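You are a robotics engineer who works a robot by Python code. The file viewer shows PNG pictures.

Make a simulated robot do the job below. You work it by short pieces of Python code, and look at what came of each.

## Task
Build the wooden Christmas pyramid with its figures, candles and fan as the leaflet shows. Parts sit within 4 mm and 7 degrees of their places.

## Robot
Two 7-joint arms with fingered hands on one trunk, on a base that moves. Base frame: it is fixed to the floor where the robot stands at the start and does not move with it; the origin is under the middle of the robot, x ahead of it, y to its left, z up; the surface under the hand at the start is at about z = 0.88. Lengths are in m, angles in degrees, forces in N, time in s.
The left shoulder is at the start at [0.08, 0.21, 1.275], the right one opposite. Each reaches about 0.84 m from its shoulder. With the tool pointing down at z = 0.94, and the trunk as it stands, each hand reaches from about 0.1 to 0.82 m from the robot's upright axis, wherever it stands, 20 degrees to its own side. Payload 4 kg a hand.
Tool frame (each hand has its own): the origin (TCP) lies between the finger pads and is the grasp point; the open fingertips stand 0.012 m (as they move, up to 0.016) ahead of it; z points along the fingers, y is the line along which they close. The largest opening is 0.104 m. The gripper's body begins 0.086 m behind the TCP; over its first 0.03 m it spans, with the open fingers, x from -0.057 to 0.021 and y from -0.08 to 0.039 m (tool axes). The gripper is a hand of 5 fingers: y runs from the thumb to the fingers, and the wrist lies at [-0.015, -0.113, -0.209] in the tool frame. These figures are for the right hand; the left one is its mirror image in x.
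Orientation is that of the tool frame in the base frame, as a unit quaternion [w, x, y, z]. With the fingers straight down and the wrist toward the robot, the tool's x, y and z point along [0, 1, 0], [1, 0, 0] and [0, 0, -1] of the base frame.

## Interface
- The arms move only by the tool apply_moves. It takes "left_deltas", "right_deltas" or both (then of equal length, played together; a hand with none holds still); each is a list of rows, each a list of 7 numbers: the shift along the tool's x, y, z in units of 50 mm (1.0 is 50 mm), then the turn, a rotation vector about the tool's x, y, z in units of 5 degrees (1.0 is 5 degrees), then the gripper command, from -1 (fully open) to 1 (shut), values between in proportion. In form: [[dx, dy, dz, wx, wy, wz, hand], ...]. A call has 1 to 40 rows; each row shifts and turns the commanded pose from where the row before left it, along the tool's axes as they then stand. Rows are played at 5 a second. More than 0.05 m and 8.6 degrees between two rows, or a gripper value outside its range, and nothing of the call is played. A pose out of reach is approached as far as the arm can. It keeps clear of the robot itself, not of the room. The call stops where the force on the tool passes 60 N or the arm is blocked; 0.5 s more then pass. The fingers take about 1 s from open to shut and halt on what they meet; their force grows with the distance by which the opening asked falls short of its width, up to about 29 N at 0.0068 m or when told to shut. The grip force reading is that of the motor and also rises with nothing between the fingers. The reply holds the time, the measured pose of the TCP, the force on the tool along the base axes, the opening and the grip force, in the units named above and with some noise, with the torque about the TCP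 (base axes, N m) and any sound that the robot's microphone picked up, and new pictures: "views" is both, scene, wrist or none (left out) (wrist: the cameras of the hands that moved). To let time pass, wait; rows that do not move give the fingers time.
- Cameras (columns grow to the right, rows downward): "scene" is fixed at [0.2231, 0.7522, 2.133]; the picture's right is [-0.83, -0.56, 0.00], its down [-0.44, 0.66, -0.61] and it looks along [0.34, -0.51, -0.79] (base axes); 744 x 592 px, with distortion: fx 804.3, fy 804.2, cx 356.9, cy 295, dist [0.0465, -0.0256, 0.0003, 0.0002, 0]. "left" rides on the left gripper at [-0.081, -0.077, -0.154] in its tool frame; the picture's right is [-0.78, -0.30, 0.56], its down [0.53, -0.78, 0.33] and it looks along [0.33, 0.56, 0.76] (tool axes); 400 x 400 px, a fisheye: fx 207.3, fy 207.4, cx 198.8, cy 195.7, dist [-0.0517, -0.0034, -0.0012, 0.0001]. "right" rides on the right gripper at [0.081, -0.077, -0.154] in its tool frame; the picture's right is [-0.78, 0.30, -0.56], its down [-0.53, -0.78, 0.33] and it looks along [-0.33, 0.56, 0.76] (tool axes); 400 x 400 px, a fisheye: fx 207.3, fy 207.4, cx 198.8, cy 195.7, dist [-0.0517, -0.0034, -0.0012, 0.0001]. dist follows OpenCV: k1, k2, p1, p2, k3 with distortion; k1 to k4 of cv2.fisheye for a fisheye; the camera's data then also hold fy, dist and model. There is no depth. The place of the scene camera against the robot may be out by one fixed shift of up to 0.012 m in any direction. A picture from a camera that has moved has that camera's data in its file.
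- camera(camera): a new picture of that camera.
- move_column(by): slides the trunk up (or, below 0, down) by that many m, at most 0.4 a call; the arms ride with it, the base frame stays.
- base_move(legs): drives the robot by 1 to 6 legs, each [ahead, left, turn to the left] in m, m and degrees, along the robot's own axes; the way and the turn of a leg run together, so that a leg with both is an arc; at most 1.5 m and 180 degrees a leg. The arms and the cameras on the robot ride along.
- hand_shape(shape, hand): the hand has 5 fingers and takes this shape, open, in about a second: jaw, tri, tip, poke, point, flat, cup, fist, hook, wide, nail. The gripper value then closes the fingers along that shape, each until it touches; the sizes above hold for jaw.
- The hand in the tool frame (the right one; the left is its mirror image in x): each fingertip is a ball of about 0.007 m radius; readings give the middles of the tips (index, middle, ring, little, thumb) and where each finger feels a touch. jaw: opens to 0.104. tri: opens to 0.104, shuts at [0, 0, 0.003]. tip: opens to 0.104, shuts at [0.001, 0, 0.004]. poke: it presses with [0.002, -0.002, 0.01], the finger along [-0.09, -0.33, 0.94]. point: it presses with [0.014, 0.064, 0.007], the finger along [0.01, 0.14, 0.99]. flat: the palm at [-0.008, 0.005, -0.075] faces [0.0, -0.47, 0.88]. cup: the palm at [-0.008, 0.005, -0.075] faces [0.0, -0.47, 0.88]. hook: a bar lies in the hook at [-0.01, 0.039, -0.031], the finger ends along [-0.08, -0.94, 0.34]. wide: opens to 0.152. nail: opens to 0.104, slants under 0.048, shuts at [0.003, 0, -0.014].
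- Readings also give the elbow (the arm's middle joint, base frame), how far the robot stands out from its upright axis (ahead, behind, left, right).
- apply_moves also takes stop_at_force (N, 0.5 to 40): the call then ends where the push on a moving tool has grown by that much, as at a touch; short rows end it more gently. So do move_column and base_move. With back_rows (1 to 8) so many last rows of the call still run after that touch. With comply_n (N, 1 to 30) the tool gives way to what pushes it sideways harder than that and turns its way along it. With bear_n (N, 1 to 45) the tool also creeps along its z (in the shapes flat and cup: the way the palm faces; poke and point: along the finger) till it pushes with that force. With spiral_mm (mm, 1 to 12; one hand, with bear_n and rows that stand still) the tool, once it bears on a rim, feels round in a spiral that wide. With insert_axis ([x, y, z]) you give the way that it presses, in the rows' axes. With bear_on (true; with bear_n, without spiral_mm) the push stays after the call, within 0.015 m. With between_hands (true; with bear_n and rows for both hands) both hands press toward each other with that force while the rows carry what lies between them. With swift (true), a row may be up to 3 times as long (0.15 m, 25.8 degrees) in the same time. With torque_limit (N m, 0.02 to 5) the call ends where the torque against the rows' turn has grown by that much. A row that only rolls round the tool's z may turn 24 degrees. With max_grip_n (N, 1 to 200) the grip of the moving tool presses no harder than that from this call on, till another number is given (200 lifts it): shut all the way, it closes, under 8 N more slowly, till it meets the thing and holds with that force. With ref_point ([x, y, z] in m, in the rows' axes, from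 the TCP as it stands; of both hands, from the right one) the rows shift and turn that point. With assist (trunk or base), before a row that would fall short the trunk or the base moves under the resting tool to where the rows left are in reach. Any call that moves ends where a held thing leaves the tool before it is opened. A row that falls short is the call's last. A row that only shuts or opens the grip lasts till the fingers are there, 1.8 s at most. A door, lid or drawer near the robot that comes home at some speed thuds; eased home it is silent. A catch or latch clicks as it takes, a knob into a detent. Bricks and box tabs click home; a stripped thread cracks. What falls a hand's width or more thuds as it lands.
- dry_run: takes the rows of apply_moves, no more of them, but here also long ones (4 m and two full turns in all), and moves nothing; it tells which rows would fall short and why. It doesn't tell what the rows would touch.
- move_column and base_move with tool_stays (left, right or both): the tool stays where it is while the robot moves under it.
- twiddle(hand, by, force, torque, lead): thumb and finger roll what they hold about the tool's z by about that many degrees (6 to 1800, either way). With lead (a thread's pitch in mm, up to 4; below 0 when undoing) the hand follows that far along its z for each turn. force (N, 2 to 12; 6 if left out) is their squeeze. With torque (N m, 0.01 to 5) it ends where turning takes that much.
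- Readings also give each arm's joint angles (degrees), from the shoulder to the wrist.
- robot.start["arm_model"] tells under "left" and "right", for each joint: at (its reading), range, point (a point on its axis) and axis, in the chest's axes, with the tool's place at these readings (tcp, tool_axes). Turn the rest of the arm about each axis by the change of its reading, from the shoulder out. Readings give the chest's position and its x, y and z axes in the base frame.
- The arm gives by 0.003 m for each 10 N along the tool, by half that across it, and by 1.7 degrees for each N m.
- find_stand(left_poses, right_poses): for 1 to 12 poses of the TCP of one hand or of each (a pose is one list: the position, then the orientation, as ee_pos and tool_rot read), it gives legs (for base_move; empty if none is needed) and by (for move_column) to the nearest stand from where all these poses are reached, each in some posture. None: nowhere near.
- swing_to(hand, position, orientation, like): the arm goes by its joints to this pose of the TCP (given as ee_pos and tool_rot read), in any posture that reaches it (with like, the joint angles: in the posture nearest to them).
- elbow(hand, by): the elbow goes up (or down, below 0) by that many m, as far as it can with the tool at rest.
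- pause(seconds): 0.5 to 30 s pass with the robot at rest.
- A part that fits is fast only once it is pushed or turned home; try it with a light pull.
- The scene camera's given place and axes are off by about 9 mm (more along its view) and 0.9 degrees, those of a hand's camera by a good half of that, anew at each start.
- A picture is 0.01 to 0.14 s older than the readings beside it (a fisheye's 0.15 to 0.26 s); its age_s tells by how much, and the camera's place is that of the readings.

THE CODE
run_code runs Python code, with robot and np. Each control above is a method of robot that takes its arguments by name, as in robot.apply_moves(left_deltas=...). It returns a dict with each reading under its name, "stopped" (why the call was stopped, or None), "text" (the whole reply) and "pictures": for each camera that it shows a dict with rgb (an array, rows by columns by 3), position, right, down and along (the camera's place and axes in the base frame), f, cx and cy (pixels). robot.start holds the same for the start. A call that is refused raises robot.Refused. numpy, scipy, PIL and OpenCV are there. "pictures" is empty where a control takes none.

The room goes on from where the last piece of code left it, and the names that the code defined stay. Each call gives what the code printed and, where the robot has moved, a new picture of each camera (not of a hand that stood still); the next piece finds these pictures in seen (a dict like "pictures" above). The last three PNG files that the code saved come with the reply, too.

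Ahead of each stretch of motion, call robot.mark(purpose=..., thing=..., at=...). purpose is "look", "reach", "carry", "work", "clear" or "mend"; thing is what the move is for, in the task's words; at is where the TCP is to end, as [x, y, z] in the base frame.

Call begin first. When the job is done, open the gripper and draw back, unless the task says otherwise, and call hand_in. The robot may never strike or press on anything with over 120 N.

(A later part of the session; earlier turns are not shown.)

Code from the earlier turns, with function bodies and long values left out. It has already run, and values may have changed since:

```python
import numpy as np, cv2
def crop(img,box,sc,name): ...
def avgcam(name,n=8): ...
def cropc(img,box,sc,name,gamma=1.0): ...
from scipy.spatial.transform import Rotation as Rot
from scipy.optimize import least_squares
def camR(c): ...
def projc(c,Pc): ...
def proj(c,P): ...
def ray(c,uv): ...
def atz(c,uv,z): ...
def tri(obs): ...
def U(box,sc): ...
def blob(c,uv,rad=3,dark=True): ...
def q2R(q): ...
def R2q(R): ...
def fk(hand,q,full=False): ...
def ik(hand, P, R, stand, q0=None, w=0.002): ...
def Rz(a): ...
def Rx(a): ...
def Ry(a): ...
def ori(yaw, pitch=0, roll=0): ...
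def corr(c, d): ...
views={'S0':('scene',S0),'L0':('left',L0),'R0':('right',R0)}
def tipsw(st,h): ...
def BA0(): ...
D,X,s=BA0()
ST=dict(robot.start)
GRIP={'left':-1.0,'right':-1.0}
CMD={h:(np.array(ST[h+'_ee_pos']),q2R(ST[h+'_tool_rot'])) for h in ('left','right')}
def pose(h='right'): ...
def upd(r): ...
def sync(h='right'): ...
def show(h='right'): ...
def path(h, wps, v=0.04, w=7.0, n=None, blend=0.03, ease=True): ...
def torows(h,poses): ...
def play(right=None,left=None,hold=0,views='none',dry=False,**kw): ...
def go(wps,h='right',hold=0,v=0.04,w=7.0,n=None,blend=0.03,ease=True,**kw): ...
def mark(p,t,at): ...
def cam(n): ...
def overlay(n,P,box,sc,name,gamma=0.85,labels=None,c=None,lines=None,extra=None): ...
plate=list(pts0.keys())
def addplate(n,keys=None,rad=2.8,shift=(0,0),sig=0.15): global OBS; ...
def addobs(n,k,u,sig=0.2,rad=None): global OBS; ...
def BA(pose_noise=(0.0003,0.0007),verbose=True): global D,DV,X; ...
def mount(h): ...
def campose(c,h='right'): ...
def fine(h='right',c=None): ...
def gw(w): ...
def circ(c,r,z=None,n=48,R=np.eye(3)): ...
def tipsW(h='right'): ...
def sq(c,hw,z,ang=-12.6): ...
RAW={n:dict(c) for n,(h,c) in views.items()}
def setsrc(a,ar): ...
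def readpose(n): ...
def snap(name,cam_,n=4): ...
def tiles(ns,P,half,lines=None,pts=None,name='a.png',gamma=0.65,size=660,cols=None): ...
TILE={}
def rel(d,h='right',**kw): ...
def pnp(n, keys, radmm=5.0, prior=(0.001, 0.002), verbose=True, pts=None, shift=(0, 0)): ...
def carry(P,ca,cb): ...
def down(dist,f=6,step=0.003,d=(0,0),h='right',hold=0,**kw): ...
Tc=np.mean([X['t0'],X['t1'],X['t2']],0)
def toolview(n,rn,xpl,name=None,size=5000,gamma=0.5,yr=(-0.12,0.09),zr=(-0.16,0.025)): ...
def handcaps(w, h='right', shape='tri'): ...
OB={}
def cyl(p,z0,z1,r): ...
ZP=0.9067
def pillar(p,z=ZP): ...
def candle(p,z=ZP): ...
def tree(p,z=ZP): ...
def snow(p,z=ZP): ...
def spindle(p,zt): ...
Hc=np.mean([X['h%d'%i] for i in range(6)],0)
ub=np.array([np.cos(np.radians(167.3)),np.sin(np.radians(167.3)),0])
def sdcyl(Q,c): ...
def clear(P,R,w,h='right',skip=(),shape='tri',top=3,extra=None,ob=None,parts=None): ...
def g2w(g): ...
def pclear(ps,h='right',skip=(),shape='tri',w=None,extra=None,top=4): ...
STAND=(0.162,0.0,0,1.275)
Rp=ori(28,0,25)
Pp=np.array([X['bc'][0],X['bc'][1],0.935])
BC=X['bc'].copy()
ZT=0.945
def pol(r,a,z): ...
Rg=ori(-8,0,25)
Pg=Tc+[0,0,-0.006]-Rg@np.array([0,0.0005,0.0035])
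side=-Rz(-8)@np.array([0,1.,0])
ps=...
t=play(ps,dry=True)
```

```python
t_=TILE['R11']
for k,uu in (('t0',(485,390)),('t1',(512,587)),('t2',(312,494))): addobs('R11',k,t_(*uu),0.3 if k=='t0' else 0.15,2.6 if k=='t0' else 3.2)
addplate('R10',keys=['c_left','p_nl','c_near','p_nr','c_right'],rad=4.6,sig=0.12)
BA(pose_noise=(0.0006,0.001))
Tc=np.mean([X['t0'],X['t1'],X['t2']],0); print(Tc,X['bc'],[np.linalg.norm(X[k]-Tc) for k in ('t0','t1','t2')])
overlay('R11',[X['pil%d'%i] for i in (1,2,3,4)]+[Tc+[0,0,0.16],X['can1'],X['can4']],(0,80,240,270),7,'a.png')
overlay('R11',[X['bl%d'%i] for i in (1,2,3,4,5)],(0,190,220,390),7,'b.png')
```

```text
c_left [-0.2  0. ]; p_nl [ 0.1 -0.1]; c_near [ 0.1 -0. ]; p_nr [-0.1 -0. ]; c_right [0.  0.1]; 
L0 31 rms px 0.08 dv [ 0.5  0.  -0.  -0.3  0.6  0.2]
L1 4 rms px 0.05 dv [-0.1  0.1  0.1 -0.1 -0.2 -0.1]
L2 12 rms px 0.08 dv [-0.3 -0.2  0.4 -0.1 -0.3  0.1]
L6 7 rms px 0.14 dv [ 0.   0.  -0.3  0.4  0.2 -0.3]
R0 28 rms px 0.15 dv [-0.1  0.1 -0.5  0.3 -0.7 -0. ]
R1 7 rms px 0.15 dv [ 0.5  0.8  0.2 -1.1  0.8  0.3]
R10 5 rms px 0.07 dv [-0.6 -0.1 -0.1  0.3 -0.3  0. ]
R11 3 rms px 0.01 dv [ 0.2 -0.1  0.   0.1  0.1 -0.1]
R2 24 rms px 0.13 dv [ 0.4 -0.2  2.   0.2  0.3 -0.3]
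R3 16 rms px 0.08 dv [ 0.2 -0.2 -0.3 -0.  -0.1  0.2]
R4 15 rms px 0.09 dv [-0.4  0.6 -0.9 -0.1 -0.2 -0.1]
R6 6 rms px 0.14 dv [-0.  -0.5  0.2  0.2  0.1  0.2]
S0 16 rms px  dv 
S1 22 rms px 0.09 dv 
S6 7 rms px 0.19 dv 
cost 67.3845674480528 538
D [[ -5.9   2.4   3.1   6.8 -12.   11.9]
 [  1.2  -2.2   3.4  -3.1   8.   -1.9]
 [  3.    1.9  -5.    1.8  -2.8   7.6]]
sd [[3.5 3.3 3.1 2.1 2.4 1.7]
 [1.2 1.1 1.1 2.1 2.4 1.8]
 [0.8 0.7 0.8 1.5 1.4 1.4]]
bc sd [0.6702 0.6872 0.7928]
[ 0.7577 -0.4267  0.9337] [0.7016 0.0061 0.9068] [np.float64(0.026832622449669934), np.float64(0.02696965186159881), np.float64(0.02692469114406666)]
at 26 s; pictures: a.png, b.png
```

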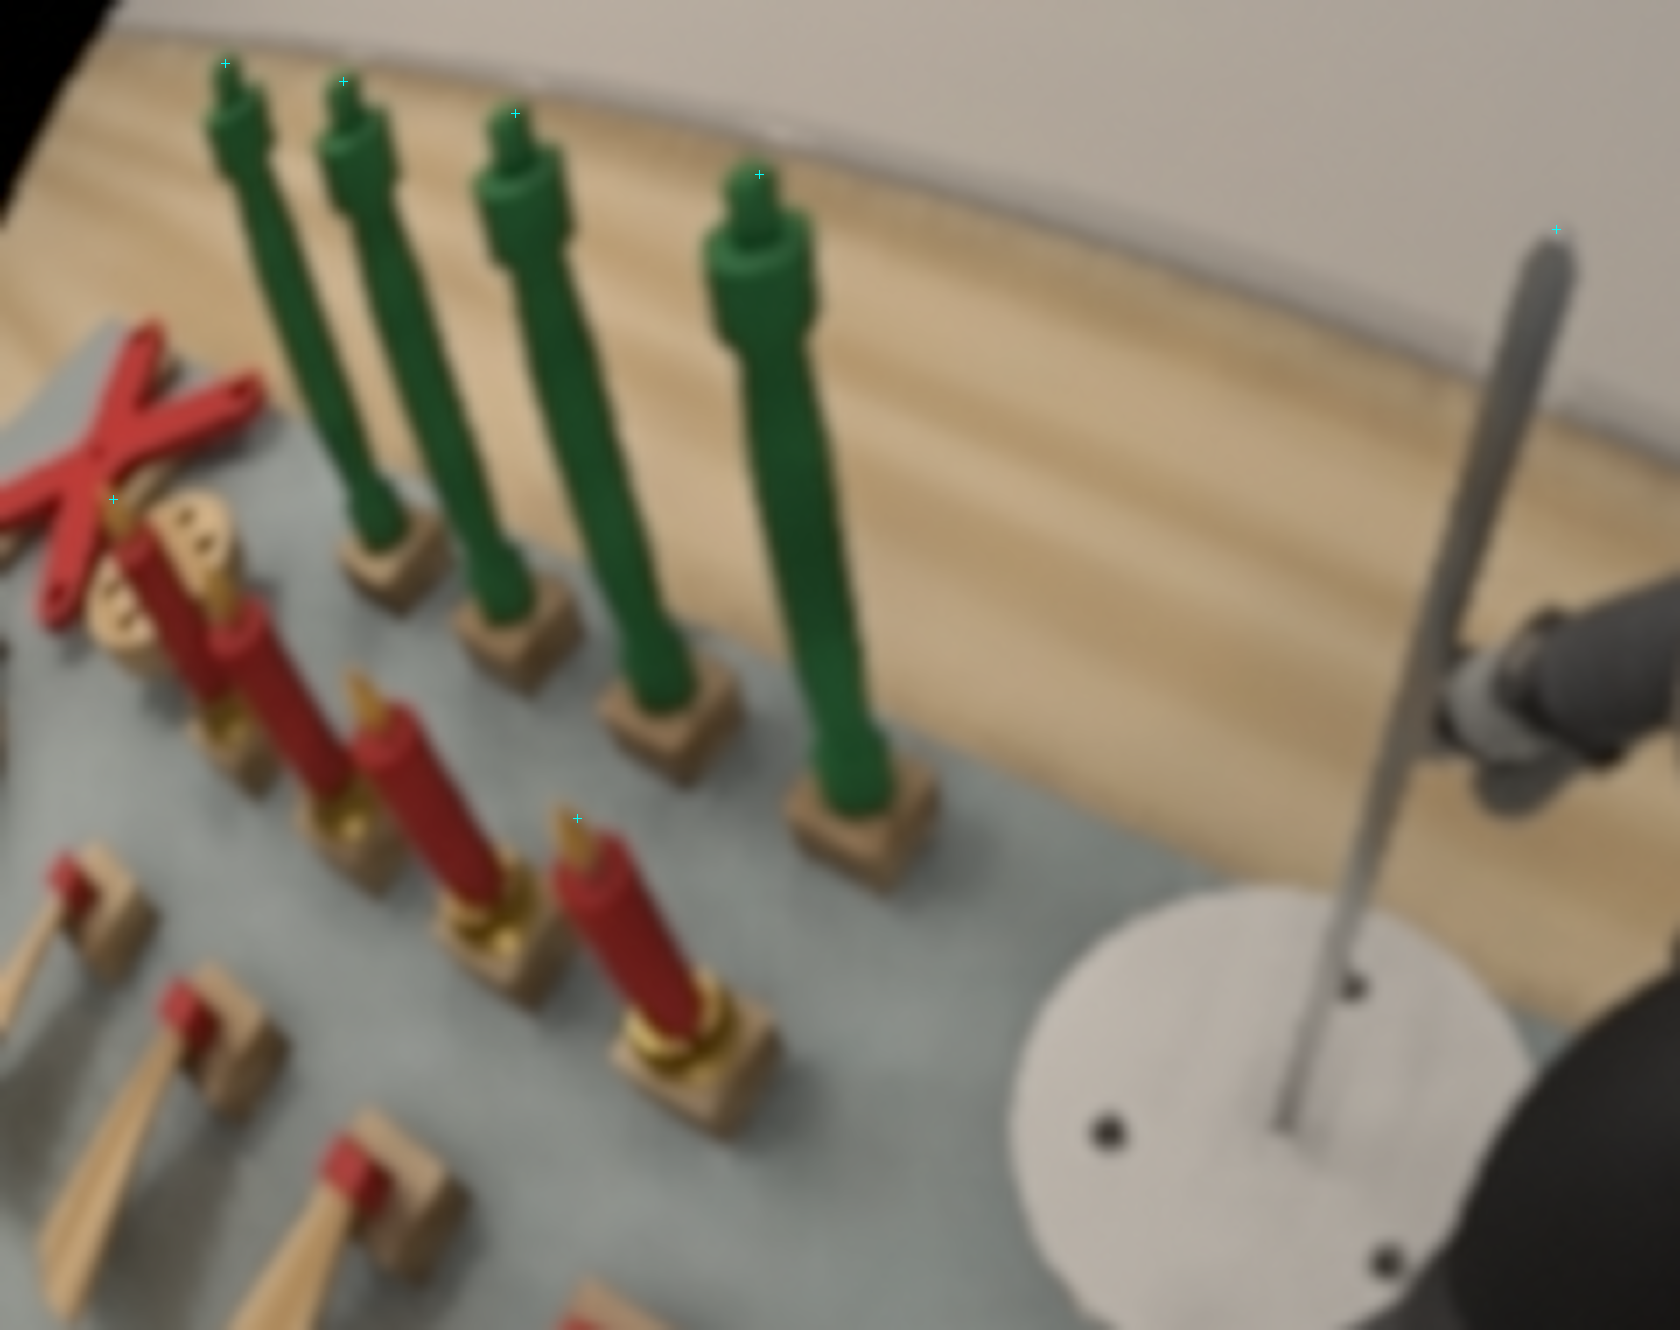

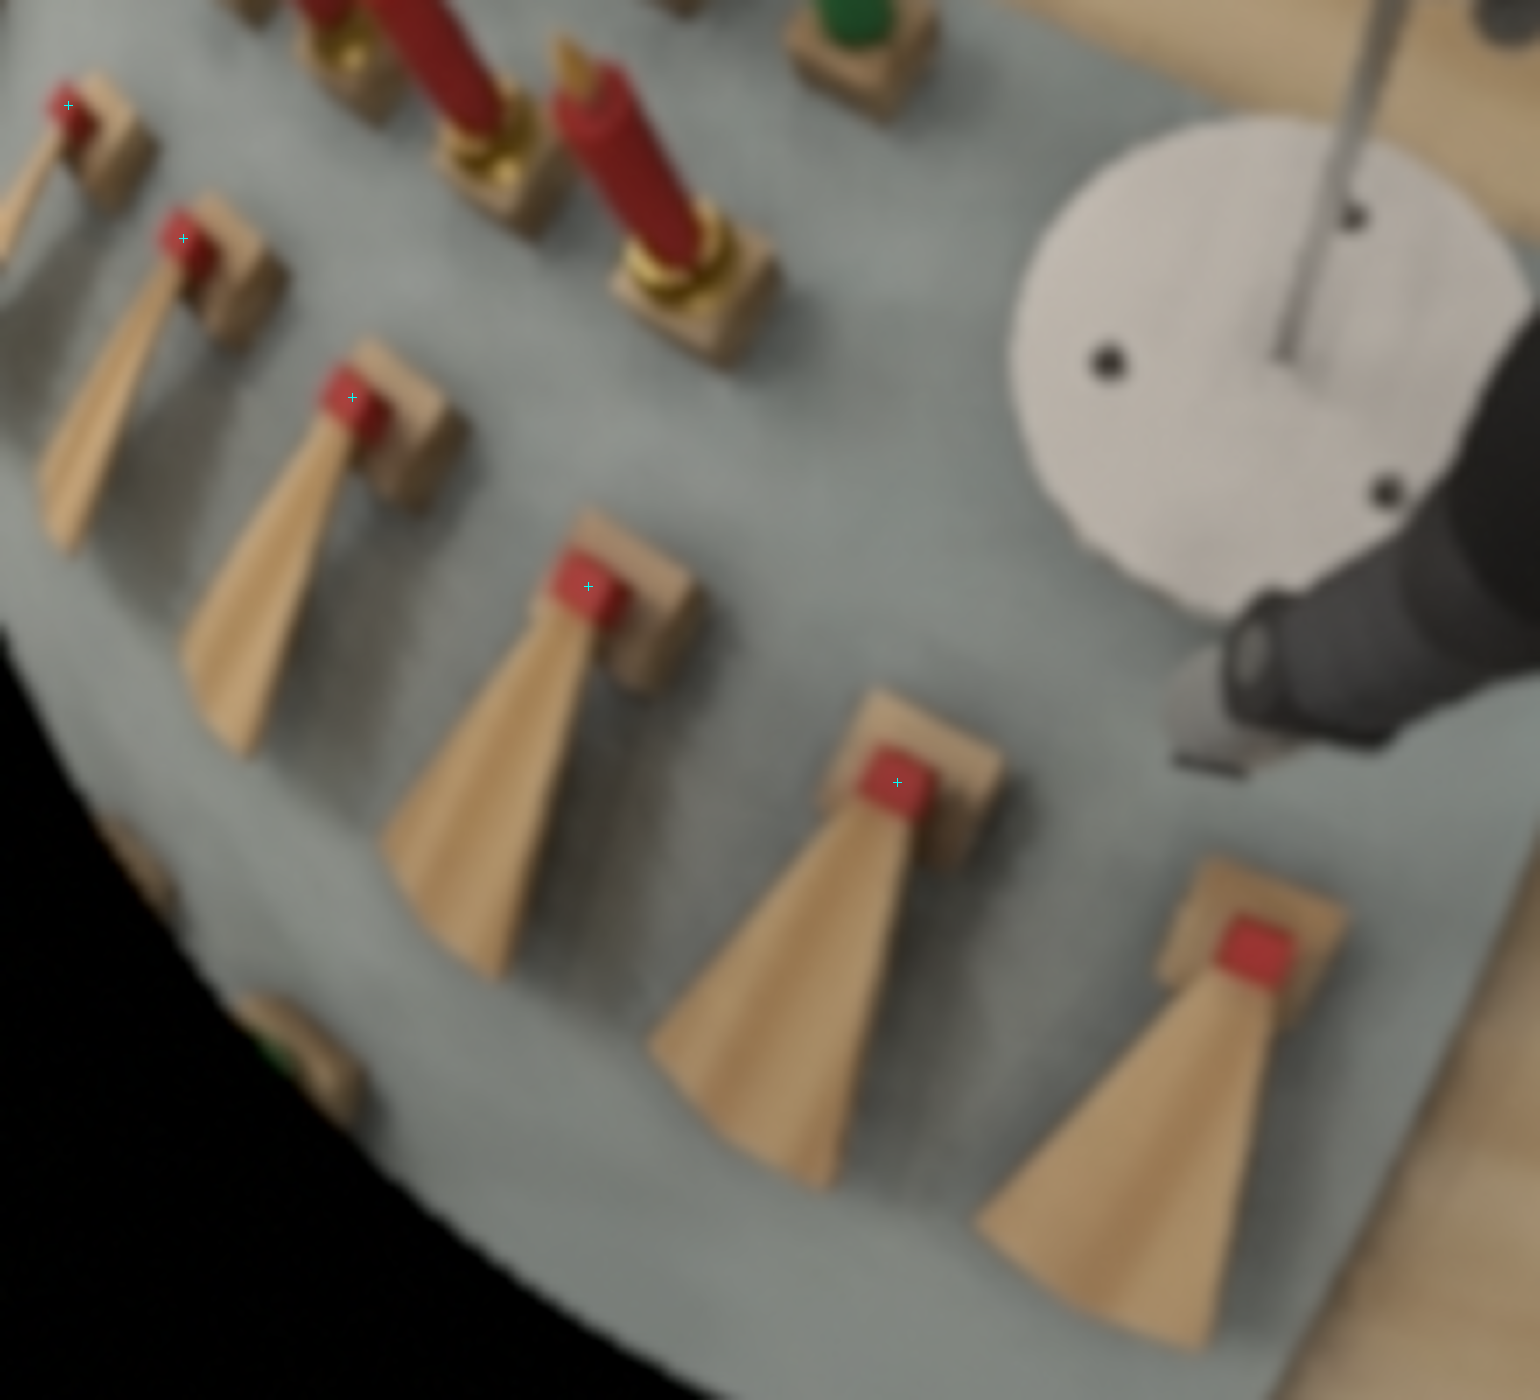

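```python
def fine(h='right',n=None,c=None):
    if n is None:
        n='tmp'+h; snap(n,h,1)
    P,R=readpose(n); e=(P-CMD[h][0])*1000; er=np.degrees(Rot.from_matrix(R@CMD[h][1].T).as_rotvec())
    print('fine',h,P,'vs cmd mm',e.round(1),'deg',er.round(2)); CMD[h]=(P,R); return P,R
fine('right','R11')
Pg=Tc+[0,0,-0.006]-Rg@np.array([0,0.0005,0.0035])
ps=path('right',[(Pg,Rg,-1)],v=0.015)+[(Pg,Rg,-1),(Pg,Rg,1)]
r=play(ps,hold=6,max_grip_n=12); show(); print(ST['right_fingertips'],ST.get('right_touch'))
snap('R12','right',4); snap('S12','scene',4); P,R=readpose('R12'); print(P-Pg)
tiles(['R12','S12'],Tc+[0,0,0.0],0.07,lines=[circ(Tc,0.042),np.array([Tc,Tc+[0,0,0.16]])],pts=[X['t0'],X['t1'],X['t2']]+list(tipsW()[[0,1,4]]),size=900)
print([(R@np.array(t)+P-Tc).round(4) for t in ST['right_touch'] if t is not None])
```

```text
fine right [ 0.7575 -0.4363  0.9655] vs cmd mm [-0.3  0.8 -0.6] deg [ 0.04  0.04 -0.04]
t 30.0 right P [ 0.7579 -0.4289  0.9318] err mm [ 0.9 -0.8  0.9] rot err [ 0.03 -0.09  0.18] F [-1.2, -0.6, -0.1] T [0.02, 0.03, 0.01] w 0.0774 gf 11.8 stopped None
[[0.0086, 0.0468, 0.0036], [-0.0092, 0.0472, 0.004], [-0.025, -0.0044, -0.065], [-0.0369, -0.0058, -0.0698], [-0.0003, -0.0439, 0.0027]] [[0.0074, 0.0428, 0.0034], [-0.0071, 0.0433, 0.0048], None, None, [0.0004, -0.0391, 0.0035]]
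[ 0.0012 -0.0012  0.0008]
[array([ 0.044 , -0.0002, -0.0019]), array([ 0.0428, -0.0127, -0.0093]), array([-0.038 ,  0.0045, -0.0052])]
at 30 s; pictures: scene, right, a.png
```

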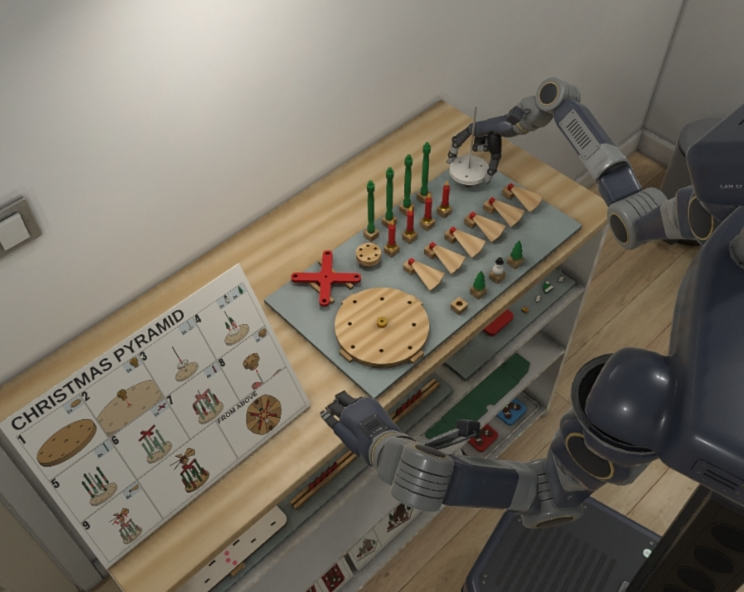

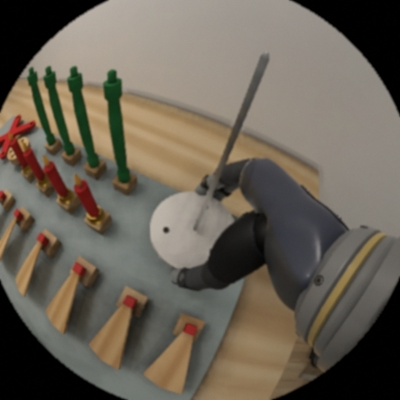

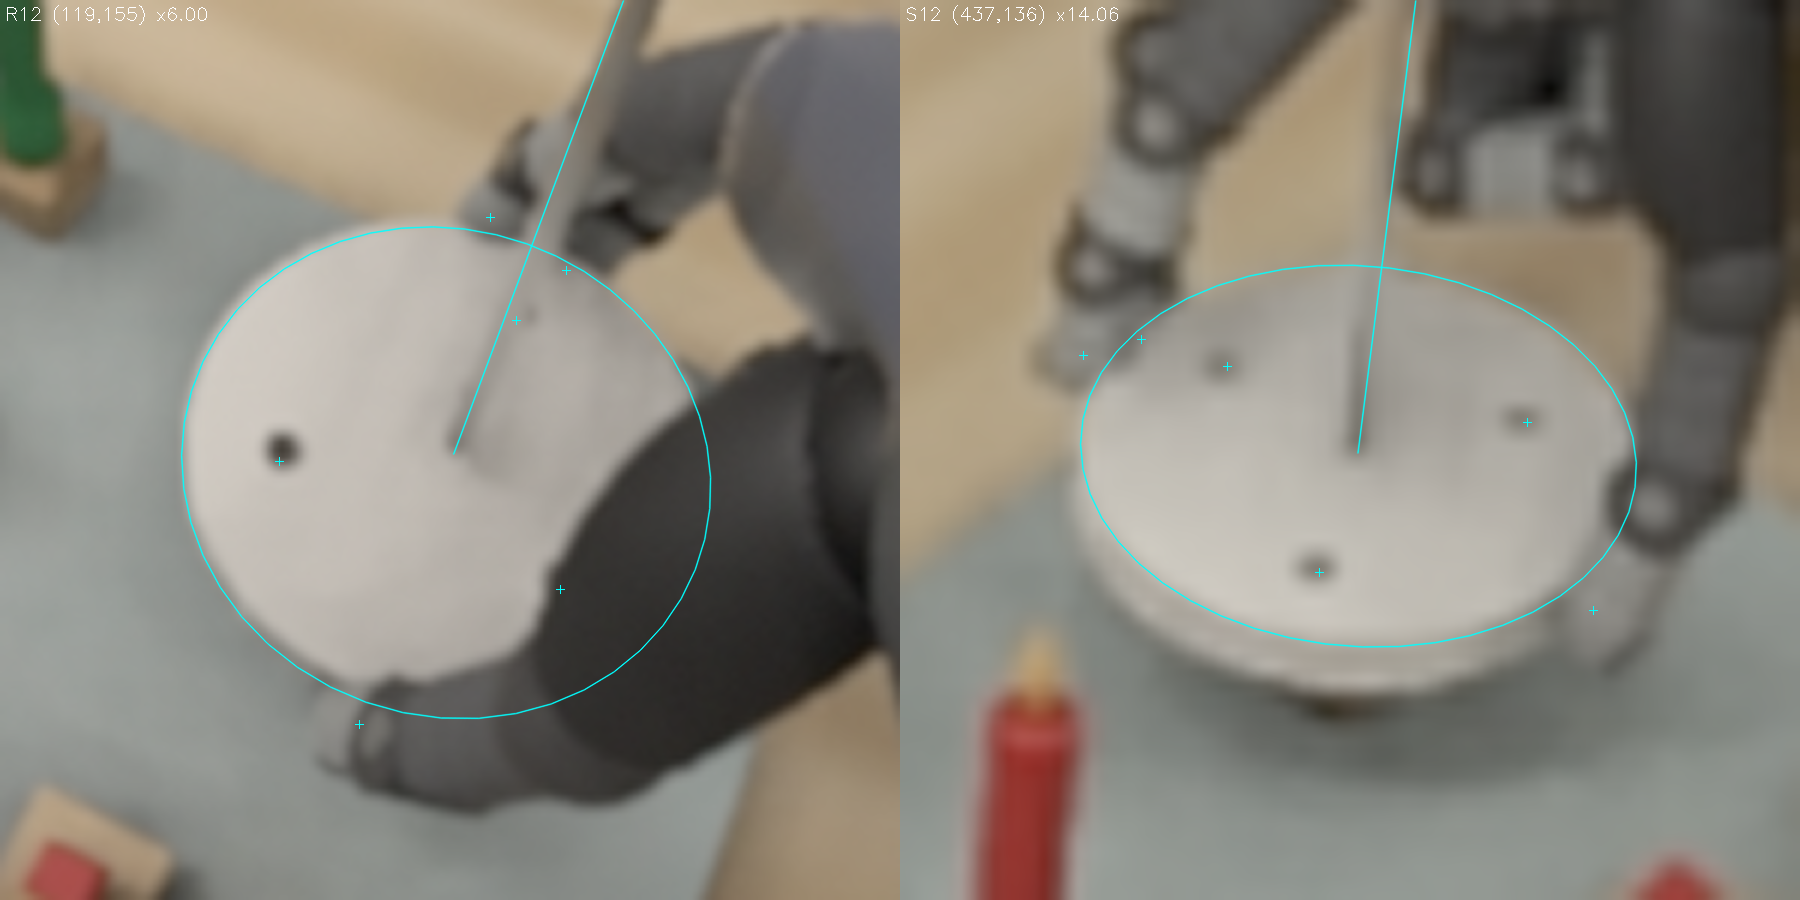

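```python
fine('right','R12'); P,R=CMD['right']
Tt=R.T@(Tc+[0.0012,0,0]-P)
a=np.linspace(0,2*np.pi,24,endpoint=False)
W_=np.vstack([np.stack([0.036*np.cos(a),0.036*np.sin(a),0*a-0.006],1),np.stack([0*a,0*a,np.linspace(-0.042,0.16,24)],1)])
held=(W_@R+Tt,np.r_[np.full(24,0.006),np.full(24,0.002)])
BC=X['bc'].copy(); PL={k:X[k].copy() for k in plate}
tgt=np.array([BC[0],BC[1],0.985])-R@Tt
p1=[(P+[0,0,z],R,1) for z in (0.002,0.006,0.012,0.02,0.032)]
old=CMD['right']; CMD['right']=(p1[-1][0],R)
p2=path('right',[(P+[-0.01,0,0.08],R),((0.68,-0.33,1.03),R),((0.68,-0.08,1.02),R),(tgt+[0,0,0.01],R),(tgt,R)],v=0.032,blend=0.04); print(pclear(p2,skip=('spindle',),w=0.08,extra=held)); CMD['right']=old
t=play(p1+p2,dry=True); print(len(p1+p2),t)
mark('carry','spindle with turntable',(tgt[0],tgt[1],0.94))
r=play(p1+p2,hold=4); show(); print(ST['right_fingertips'],ST.get('right_touch'))
snap('R13','right',6); fine('right','R13'); snap('L13','left',8); snap('S13','scene',8)
P,R=CMD['right']; T13=P+R@Tt
tiles(['R13','L13','S13'],T13+[0,0,-0.02],0.085,lines=[circ(T13,0.042),np.array([T13-[0,0,0.04],T13+[0,0,0.16]])],pts=list(PL.values()))
tiles(['R13','L13','S13'],T13+[0,0,-0.02],0.085,name='b.png')
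```

```text
fine right [ 0.7582 -0.4293  0.9317] vs cmd mm [ 1.2 -1.2  0.8] deg [-0.   -0.16  0.34]
[(34.3, 'plate', 'held', 18), (36.1, 'table', 'held', 0), (40.3, 'can4', 'held', 4), (48.1, 'can3', 'middle', 8)]
24 every row is in reach
right fingertips at the last pose, as now bent (base frame): [[0.751, 0.009, 0.981], [0.749, -0.007, 0.973], [0.692, -0.043, 1.029], [0.689, -0.056, 1.029], [0.66, 0.013, 0.978]]
t 36.4 right P [0.7032 0.0068 0.9816] err mm [ 2.3  3.2 -1.4] rot err [-0.03  0.3  -0.12] F [0.0, 0.5, 0.5] T [-0.02, 0.0, -0.03] w 0.0782 gf 11.9 stopped None
[[0.0078, 0.0484, 0.004], [-0.0098, 0.0478, 0.0041], [-0.025, -0.0044, -0.065], [-0.0369, -0.0058, -0.0698], [0.0002, -0.0431, 0.0028]] [[0.008, 0.0432, 0.0023], [-0.0066, 0.043, 0.0055], None, None, [0.0016, -0.0378, 0.0044]]
fine right [0.7027 0.0062 0.9819] vs cmd mm [ 1.9  2.6 -1.1] deg [-0.03  0.22 -0.1 ]
at 36 s; pictures: scene, right, a.png, b.png
```

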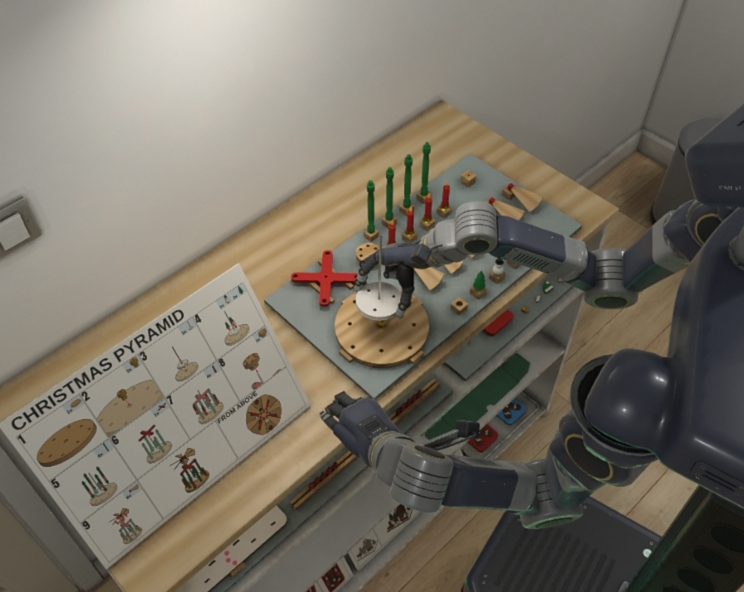

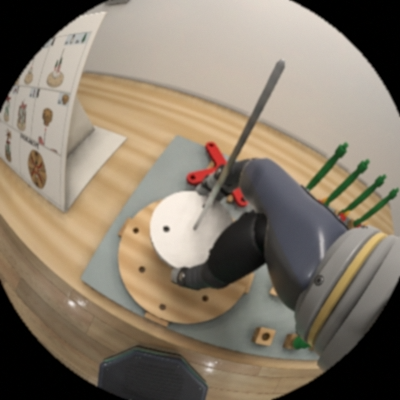

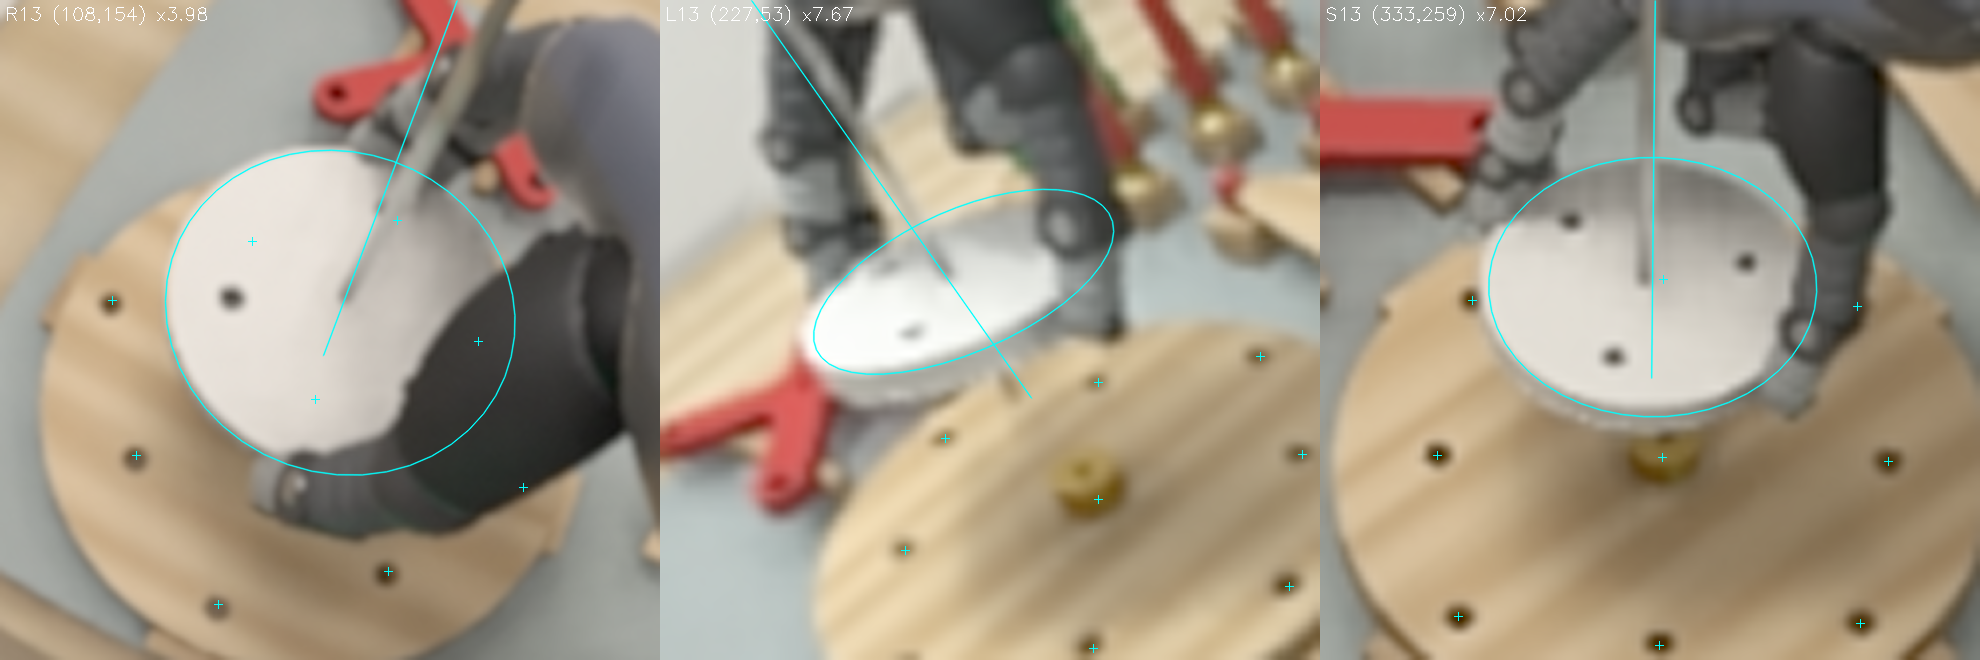

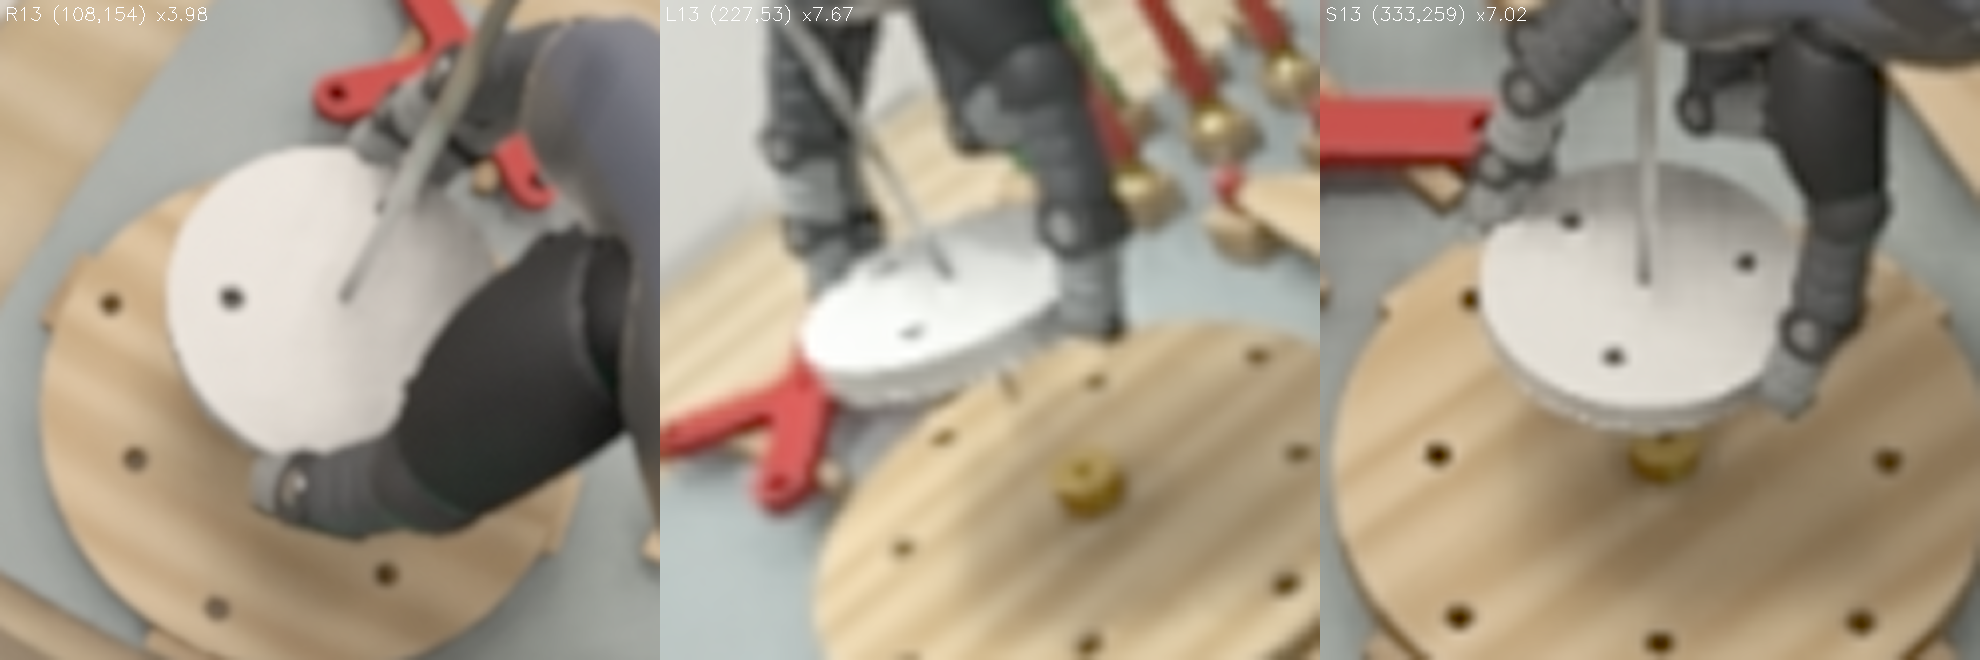

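```python
pnp('R13',['c_left','p_nl','c_near','p_nr'],radmm=4.5); pnp('L13',['c_left','p_nl','c_near','p_nr','p_fl','c_far','p_fr']); pnp('S13',['c_left','p_nl','c_near','p_nr','p_fl'],prior=(0.0003,0.0003))
tR,tL,tS=TILE['R13'],TILE['L13'],TILE['S13']
tiles(['R13','L13','S13'],T13+[0,0,0.16],0.02,name='a.png',pts=[T13+[0,0,0.16]])
overlay('R13',[T13+[0,0,0.16]],(230,40,310,120),8,'b.png')
```

```text
R13 pnp dv [ 0.3 -1.2  0.1  0.5  0.6 -0.3] res {'c_left': 0.08, 'p_nl': 0.18, 'c_near': 0.13, 'p_nr': 0.23}
L13 pnp dv [ 0.3  1.3 -1.3  0.4  0.4 -1.3] res {'c_left': 0.05, 'p_nl': 0.15, 'c_near': 0.1, 'p_nr': 0.14, 'p_fl': 0.03, 'c_far': 0.16, 'p_fr': 0.17}
S13 pnp dv [-0.   0.1 -0.  -0.1 -0.1  0. ] res {'c_left': 0.18, 'p_nl': 0.23, 'c_near': 0.11, 'p_nr': 0.1, 'p_fl': 0.01}
at 36 s; pictures: a.png, b.png
```

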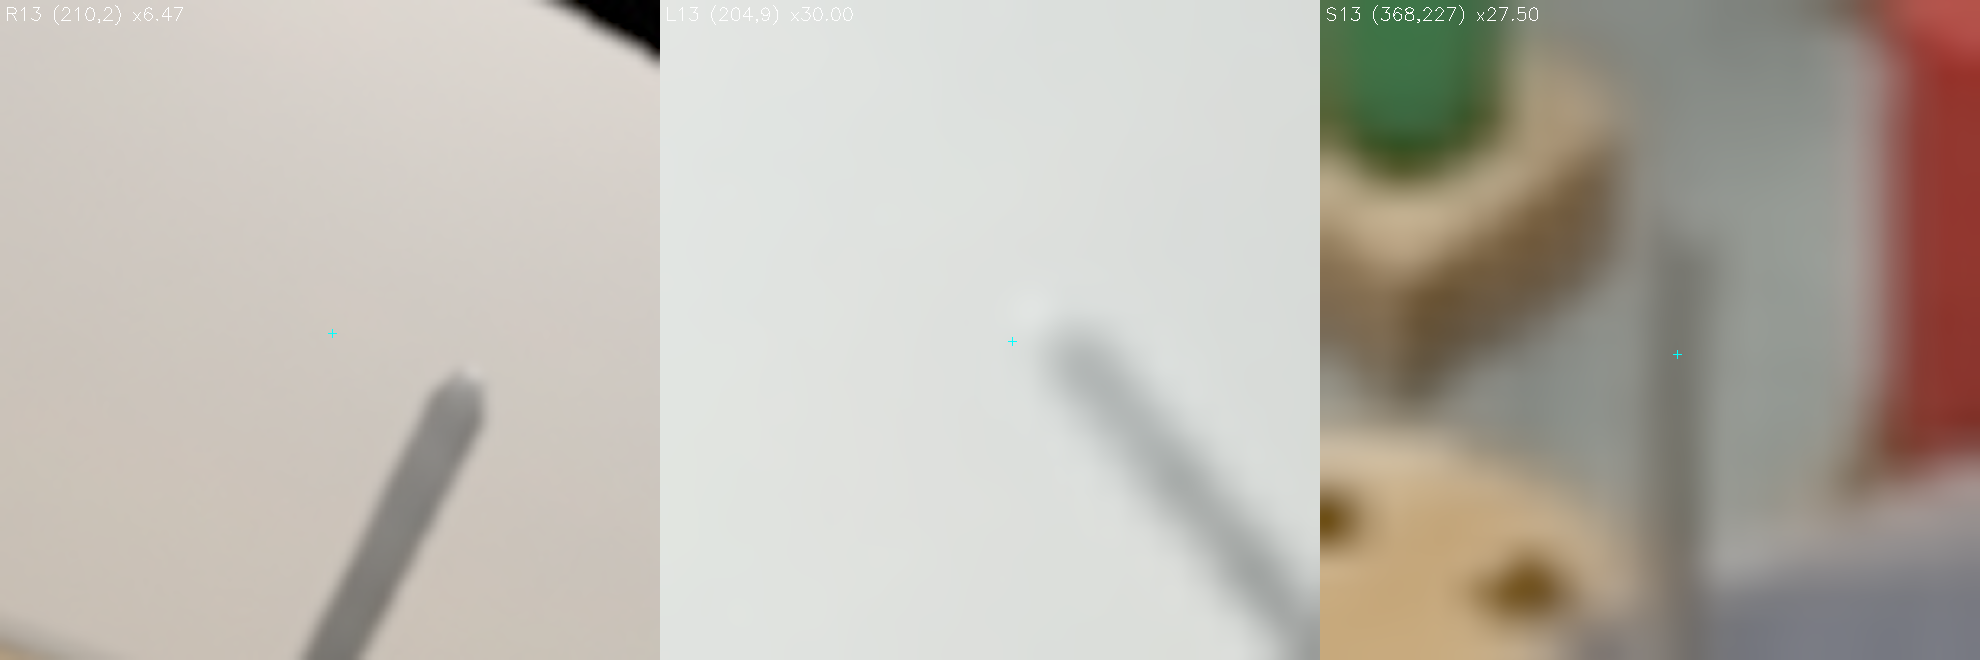

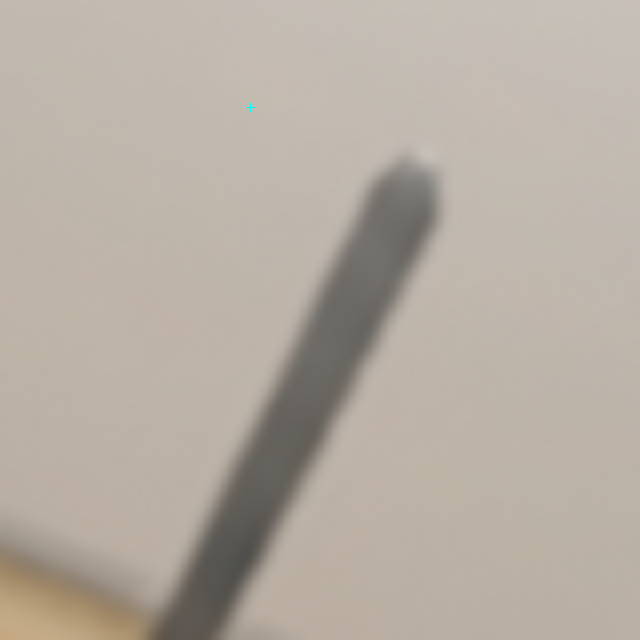

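```python
def fitbody(obs,model,P0,R0=np.eye(3),extra0=[],prior=None):
    # obs: (view, key, uv, sigma); model(extra)-> dict key-> local point
    def f(x):
        R=Rot.from_rotvec(x[3:6]).as_matrix()@R0; m=model(x[6:])
        r=[(proj(cam(n),x[:3]+R@m[k])[0]-u)/s for n,k,u,s in obs]
        if prior: r.append(prior(x))
        return np.concatenate(r)
    s=least_squares(f,np.r_[P0,0,0,0,extra0],x_scale=1e-3,loss='soft_l1',f_scale=2)
    e=f(s.x); print('res',[(o[0],o[1],(e[2*i:2*i+2]*o[3]).round(1).tolist()) for i,o in enumerate(obs)])
    print('sd',(np.sqrt(np.diag(np.linalg.pinv(s.jac.T@s.jac)))*1000).round(2))
    return s.x[:3],Rot.from_rotvec(s.x[3:6]).as_matrix()@R0,s.x[6:]
TH={k:X[k]-Tc for k in ('t0','t1','t2')}
spm=lambda e:dict(TH,top=np.array([0,0,e[0]]),pin=np.array([0,0,-e[1]]),base=np.zeros(3))
B=lambda n,u,r:blob(views[n][1],u,r)
obs=[('S13','t0',B('S13',tS(1571-1320,220),2.6),0.15),('S13','t1',B('S13',tS(1746-1320,262),2.6),0.15),('S13','t2',B('S13',tS(1613-1320,357),2.6),0.15),
('R13','t2',B('R13',tR(232,297),3.8),0.15),('L13','t2',B('L13',tL(911-660,331),2.4),0.2),
('R13','top',U((230,40),8)(424,152),0.4),('L13','top',TILE['L13'](1042-660,312),0.4),('S13','top',TILE['S13'](1686-1320,228),0.6),
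('L13','pin',tL(1019-660,402),0.4),('R13','base',tR(345,299),0.6),('S13','base',tS(1644-1320,282),0.5),('L13','base',tL(951-660,277),0.5)]
Ts,Rs,e=fitbody(obs,spm,T13,extra0=[0.16,0.039]); print(Ts,np.degrees(Rot.from_matrix(Rs).as_rotvec()),e); LTOP,LPIN=e
pin=Ts-Rs[:,2]*LPIN; print('pin',pin,pin-BC)
tiles(['R13','L13','S13'],T13+[0,0,-0.01],0.06,lines=[circ(Ts,0.042,R=Rs),np.array([pin,Ts+Rs[:,2]*0.16])])
```

```text
res [('S13', 't0', [0.2, 0.6]), ('S13', 't1', [-0.1, 0.1]), ('S13', 't2', [0.0, -0.0]), ('R13', 't2', [0.1, -0.1]), ('L13', 't2', [0.2, -0.3]), ('R13', 'top', [-0.2, -0.1]), ('L13', 'top', [0.9, -0.3]), ('S13', 'top', [0.3, -0.4]), ('L13', 'pin', [-0.1, 0.1]), ('R13', 'base', [0.0, -0.9]), ('S13', 'base', [-0.1, -0.3]), ('L13', 'base', [-0.1, -0.3])]
sd [0.18 0.13 0.31 2.38 6.67 5.98 0.37 0.95]
[0.7063 0.0087 0.9834] [ 3.4314  0.7619 -0.0595] [0.161  0.0401]
pin [0.7058 0.0111 0.9434] [0.0042 0.0049 0.0366]
at 36 s; pictures: a.png
```

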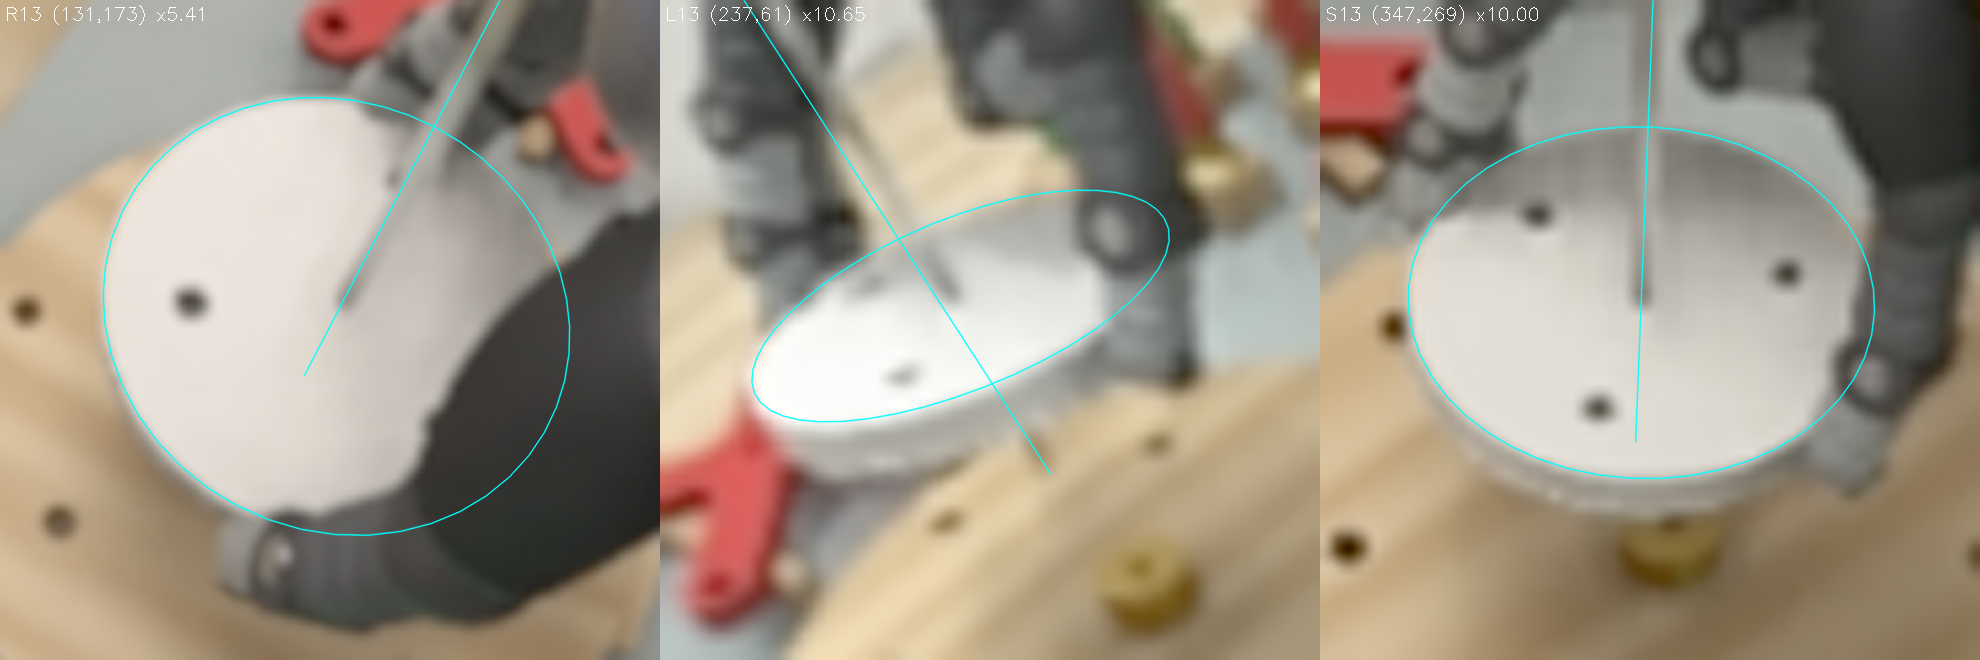

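```python
def aim(Pobj,Robj,Ptgt,Rtgt=None,h='right',full=False):
    # new hand pose that takes the object point Pobj to Ptgt and rights its z axis (or the whole frame)
    P,R=CMD[h]
    if Rtgt is not None: dR=Rtgt@Robj.T
    else:
        z=Robj[:,2]; ax=np.cross(z,[0,0,1]); dR=Rot.from_rotvec(ax/max(np.linalg.norm(ax),1e-9)*np.arccos(np.clip(z[2],-1,1))).as_matrix()
    return np.array(Ptgt)+dR@(P-Pobj),dR@R
def carryR(Rm,ca,cb): return camR(cb)@camR(ca).T@Rm
Pn,Rn=aim(pin,Rs,BC+[0,0,0.0135])
go([(Pn,Rn)],n=5,hold=4)
snap('R14','right',6); fine('right','R14'); snap('L14','left',8); snap('S14','scene',8)
pnp('R14',['c_left','p_nl','c_near','p_nr'],radmm=4.5); pnp('L14',['c_left','p_nl','c_near','p_nr','p_fl']); 
def track(na,nb,uv,rad=5,search=4,pred=None):
    # template match from view na to nb
    A=views[na][1]['f32'].astype(np.float32); Bm=views[nb][1]['f32'].astype(np.float32); k=8
    pred=uv if pred is None else pred
    def patch(I,u,r):
        g=np.arange(-r*k,r*k+1)/k; xs,ys=np.meshgrid(g+u[0],g+u[1]); return cv2.remap(I,xs.astype(np.float32),ys.astype(np.float32),cv2.INTER_CUBIC)
    res=cv2.matchTemplate(patch(Bm,pred,rad+search),patch(A,uv,rad),cv2.TM_CCOEFF_NORMED); j,i=np.unravel_index(res.argmax(),res.shape)
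    return np.array(pred)+np.array([i,j])/k-search,round(float(res.max()),3)
T14=carry(Ts,cam('R13'),cam('R14')); R14=carryR(Rs,cam('R13'),cam('R14')); m=spm(e)
obs14=[]
for n,k,u,s in obs:
    nb=n[0]+'14'; p=proj(cam(nb),T14+R14@m[k])[0]; p0=proj(cam(n),Ts+Rs@m[k])[0]
    if k[0]=='t' and k!='top': u2=B(nb,p,{'S':2.6,'R':3.8,'L':2.4}[n[0]]); q=1
    else: u2,q=track(n,nb,u,4,3,u+p-p0)
    print(nb,k,(u2-p).round(1),q); 
    if q>0.9 and k!='pin': obs14.append((nb,k,u2,s))
Ts2,Rs2,e2=fitbody(obs14,lambda x:spm(e),T14,R14); pin2=Ts2-Rs2[:,2]*LPIN
print('carried',(T14-R14[:,2]*LPIN-BC)*1000,'fit',(pin2-BC)*1000,np.degrees(Rot.from_matrix(Rs2).as_rotvec()))
tiles(['R14','L14','S14'],Ts2+[0,0,-0.02],0.06,lines=[circ(Ts2,0.042,R=Rs2)],pts=[pin2,BC+[0,0,0.01]])
tiles(['L14'],pin2,0.02,name='b.png',size=800)
```

```text
t 38.5 right P [0.6983 0.0031 0.9589] err mm [ 0.3 -0.5 -0.1] rot err [-0.28 -0.23 -0.06] F [0.0, 0.4, -0.4] T [0.03, 0.01, 0.01] w 0.0764 gf 11.4 stopped None
fine right [0.6981 0.0031 0.9586] vs cmd mm [ 0.1 -0.5 -0.4] deg [-0.3  -0.23 -0.05]
R14 pnp dv [ 1.  -0.6 -1.2 -0.5  3.   1.4] res {'c_left': 0.03, 'p_nl': 0.03, 'c_near': 0.61, 'p_nr': 1.36}
L14 pnp dv [ 0.5  0.6 -0.3  0.4  0.8  0.1] res {'c_left': 0.09, 'p_nl': 0.09, 'c_near': 0.14, 'p_nr': 0.21, 'p_fl': 0.09}
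S14 t0 [-0.6 -0.4] 1
S14 t1 [-0.4  0. ] 1
S14 t2 [-0.3  0.2] 1
R14 t2 [0.2 0.4] 1
L14 t2 [0.1 0.9] 1
R14 top [1.3 0.4] 0.997
L14 top [-0.2  1.1] 0.992
S14 top [2.7 3.4] -0.07
L14 pin [1.  2.9] 0.215
R14 base [0.5 1.4] 0.99
S14 base [-0.4  0.7] 0.992
L14 base [0.7 0.9] 0.966
res [('S14', 't0', [0.2, 0.8]), ('S14', 't1', [0.1, -0.1]), ('S14', 't2', [0.3, -0.1]), ('R14', 't2', [-0.0, -0.2]), ('L14', 't2', [0.0, -0.7]), ('R14', 'top', [-0.5, 1.0]), ('L14', 'top', [-0.0, -0.6]), ('R14', 'base', [-0.6, -1.5]), ('S14', 'base', [0.2, -0.5]), ('L14', 'base', [-0.7, -0.5])]
sd [ 0.18  0.13  0.35  3.88 10.87  6.35]
carried [-0.9728 -1.8576 14.0477] fit [-1.069  -1.5646 13.1134] [0.1515 0.7167 0.7393]
at 39 s; pictures: scene, right, a.png, b.png
```

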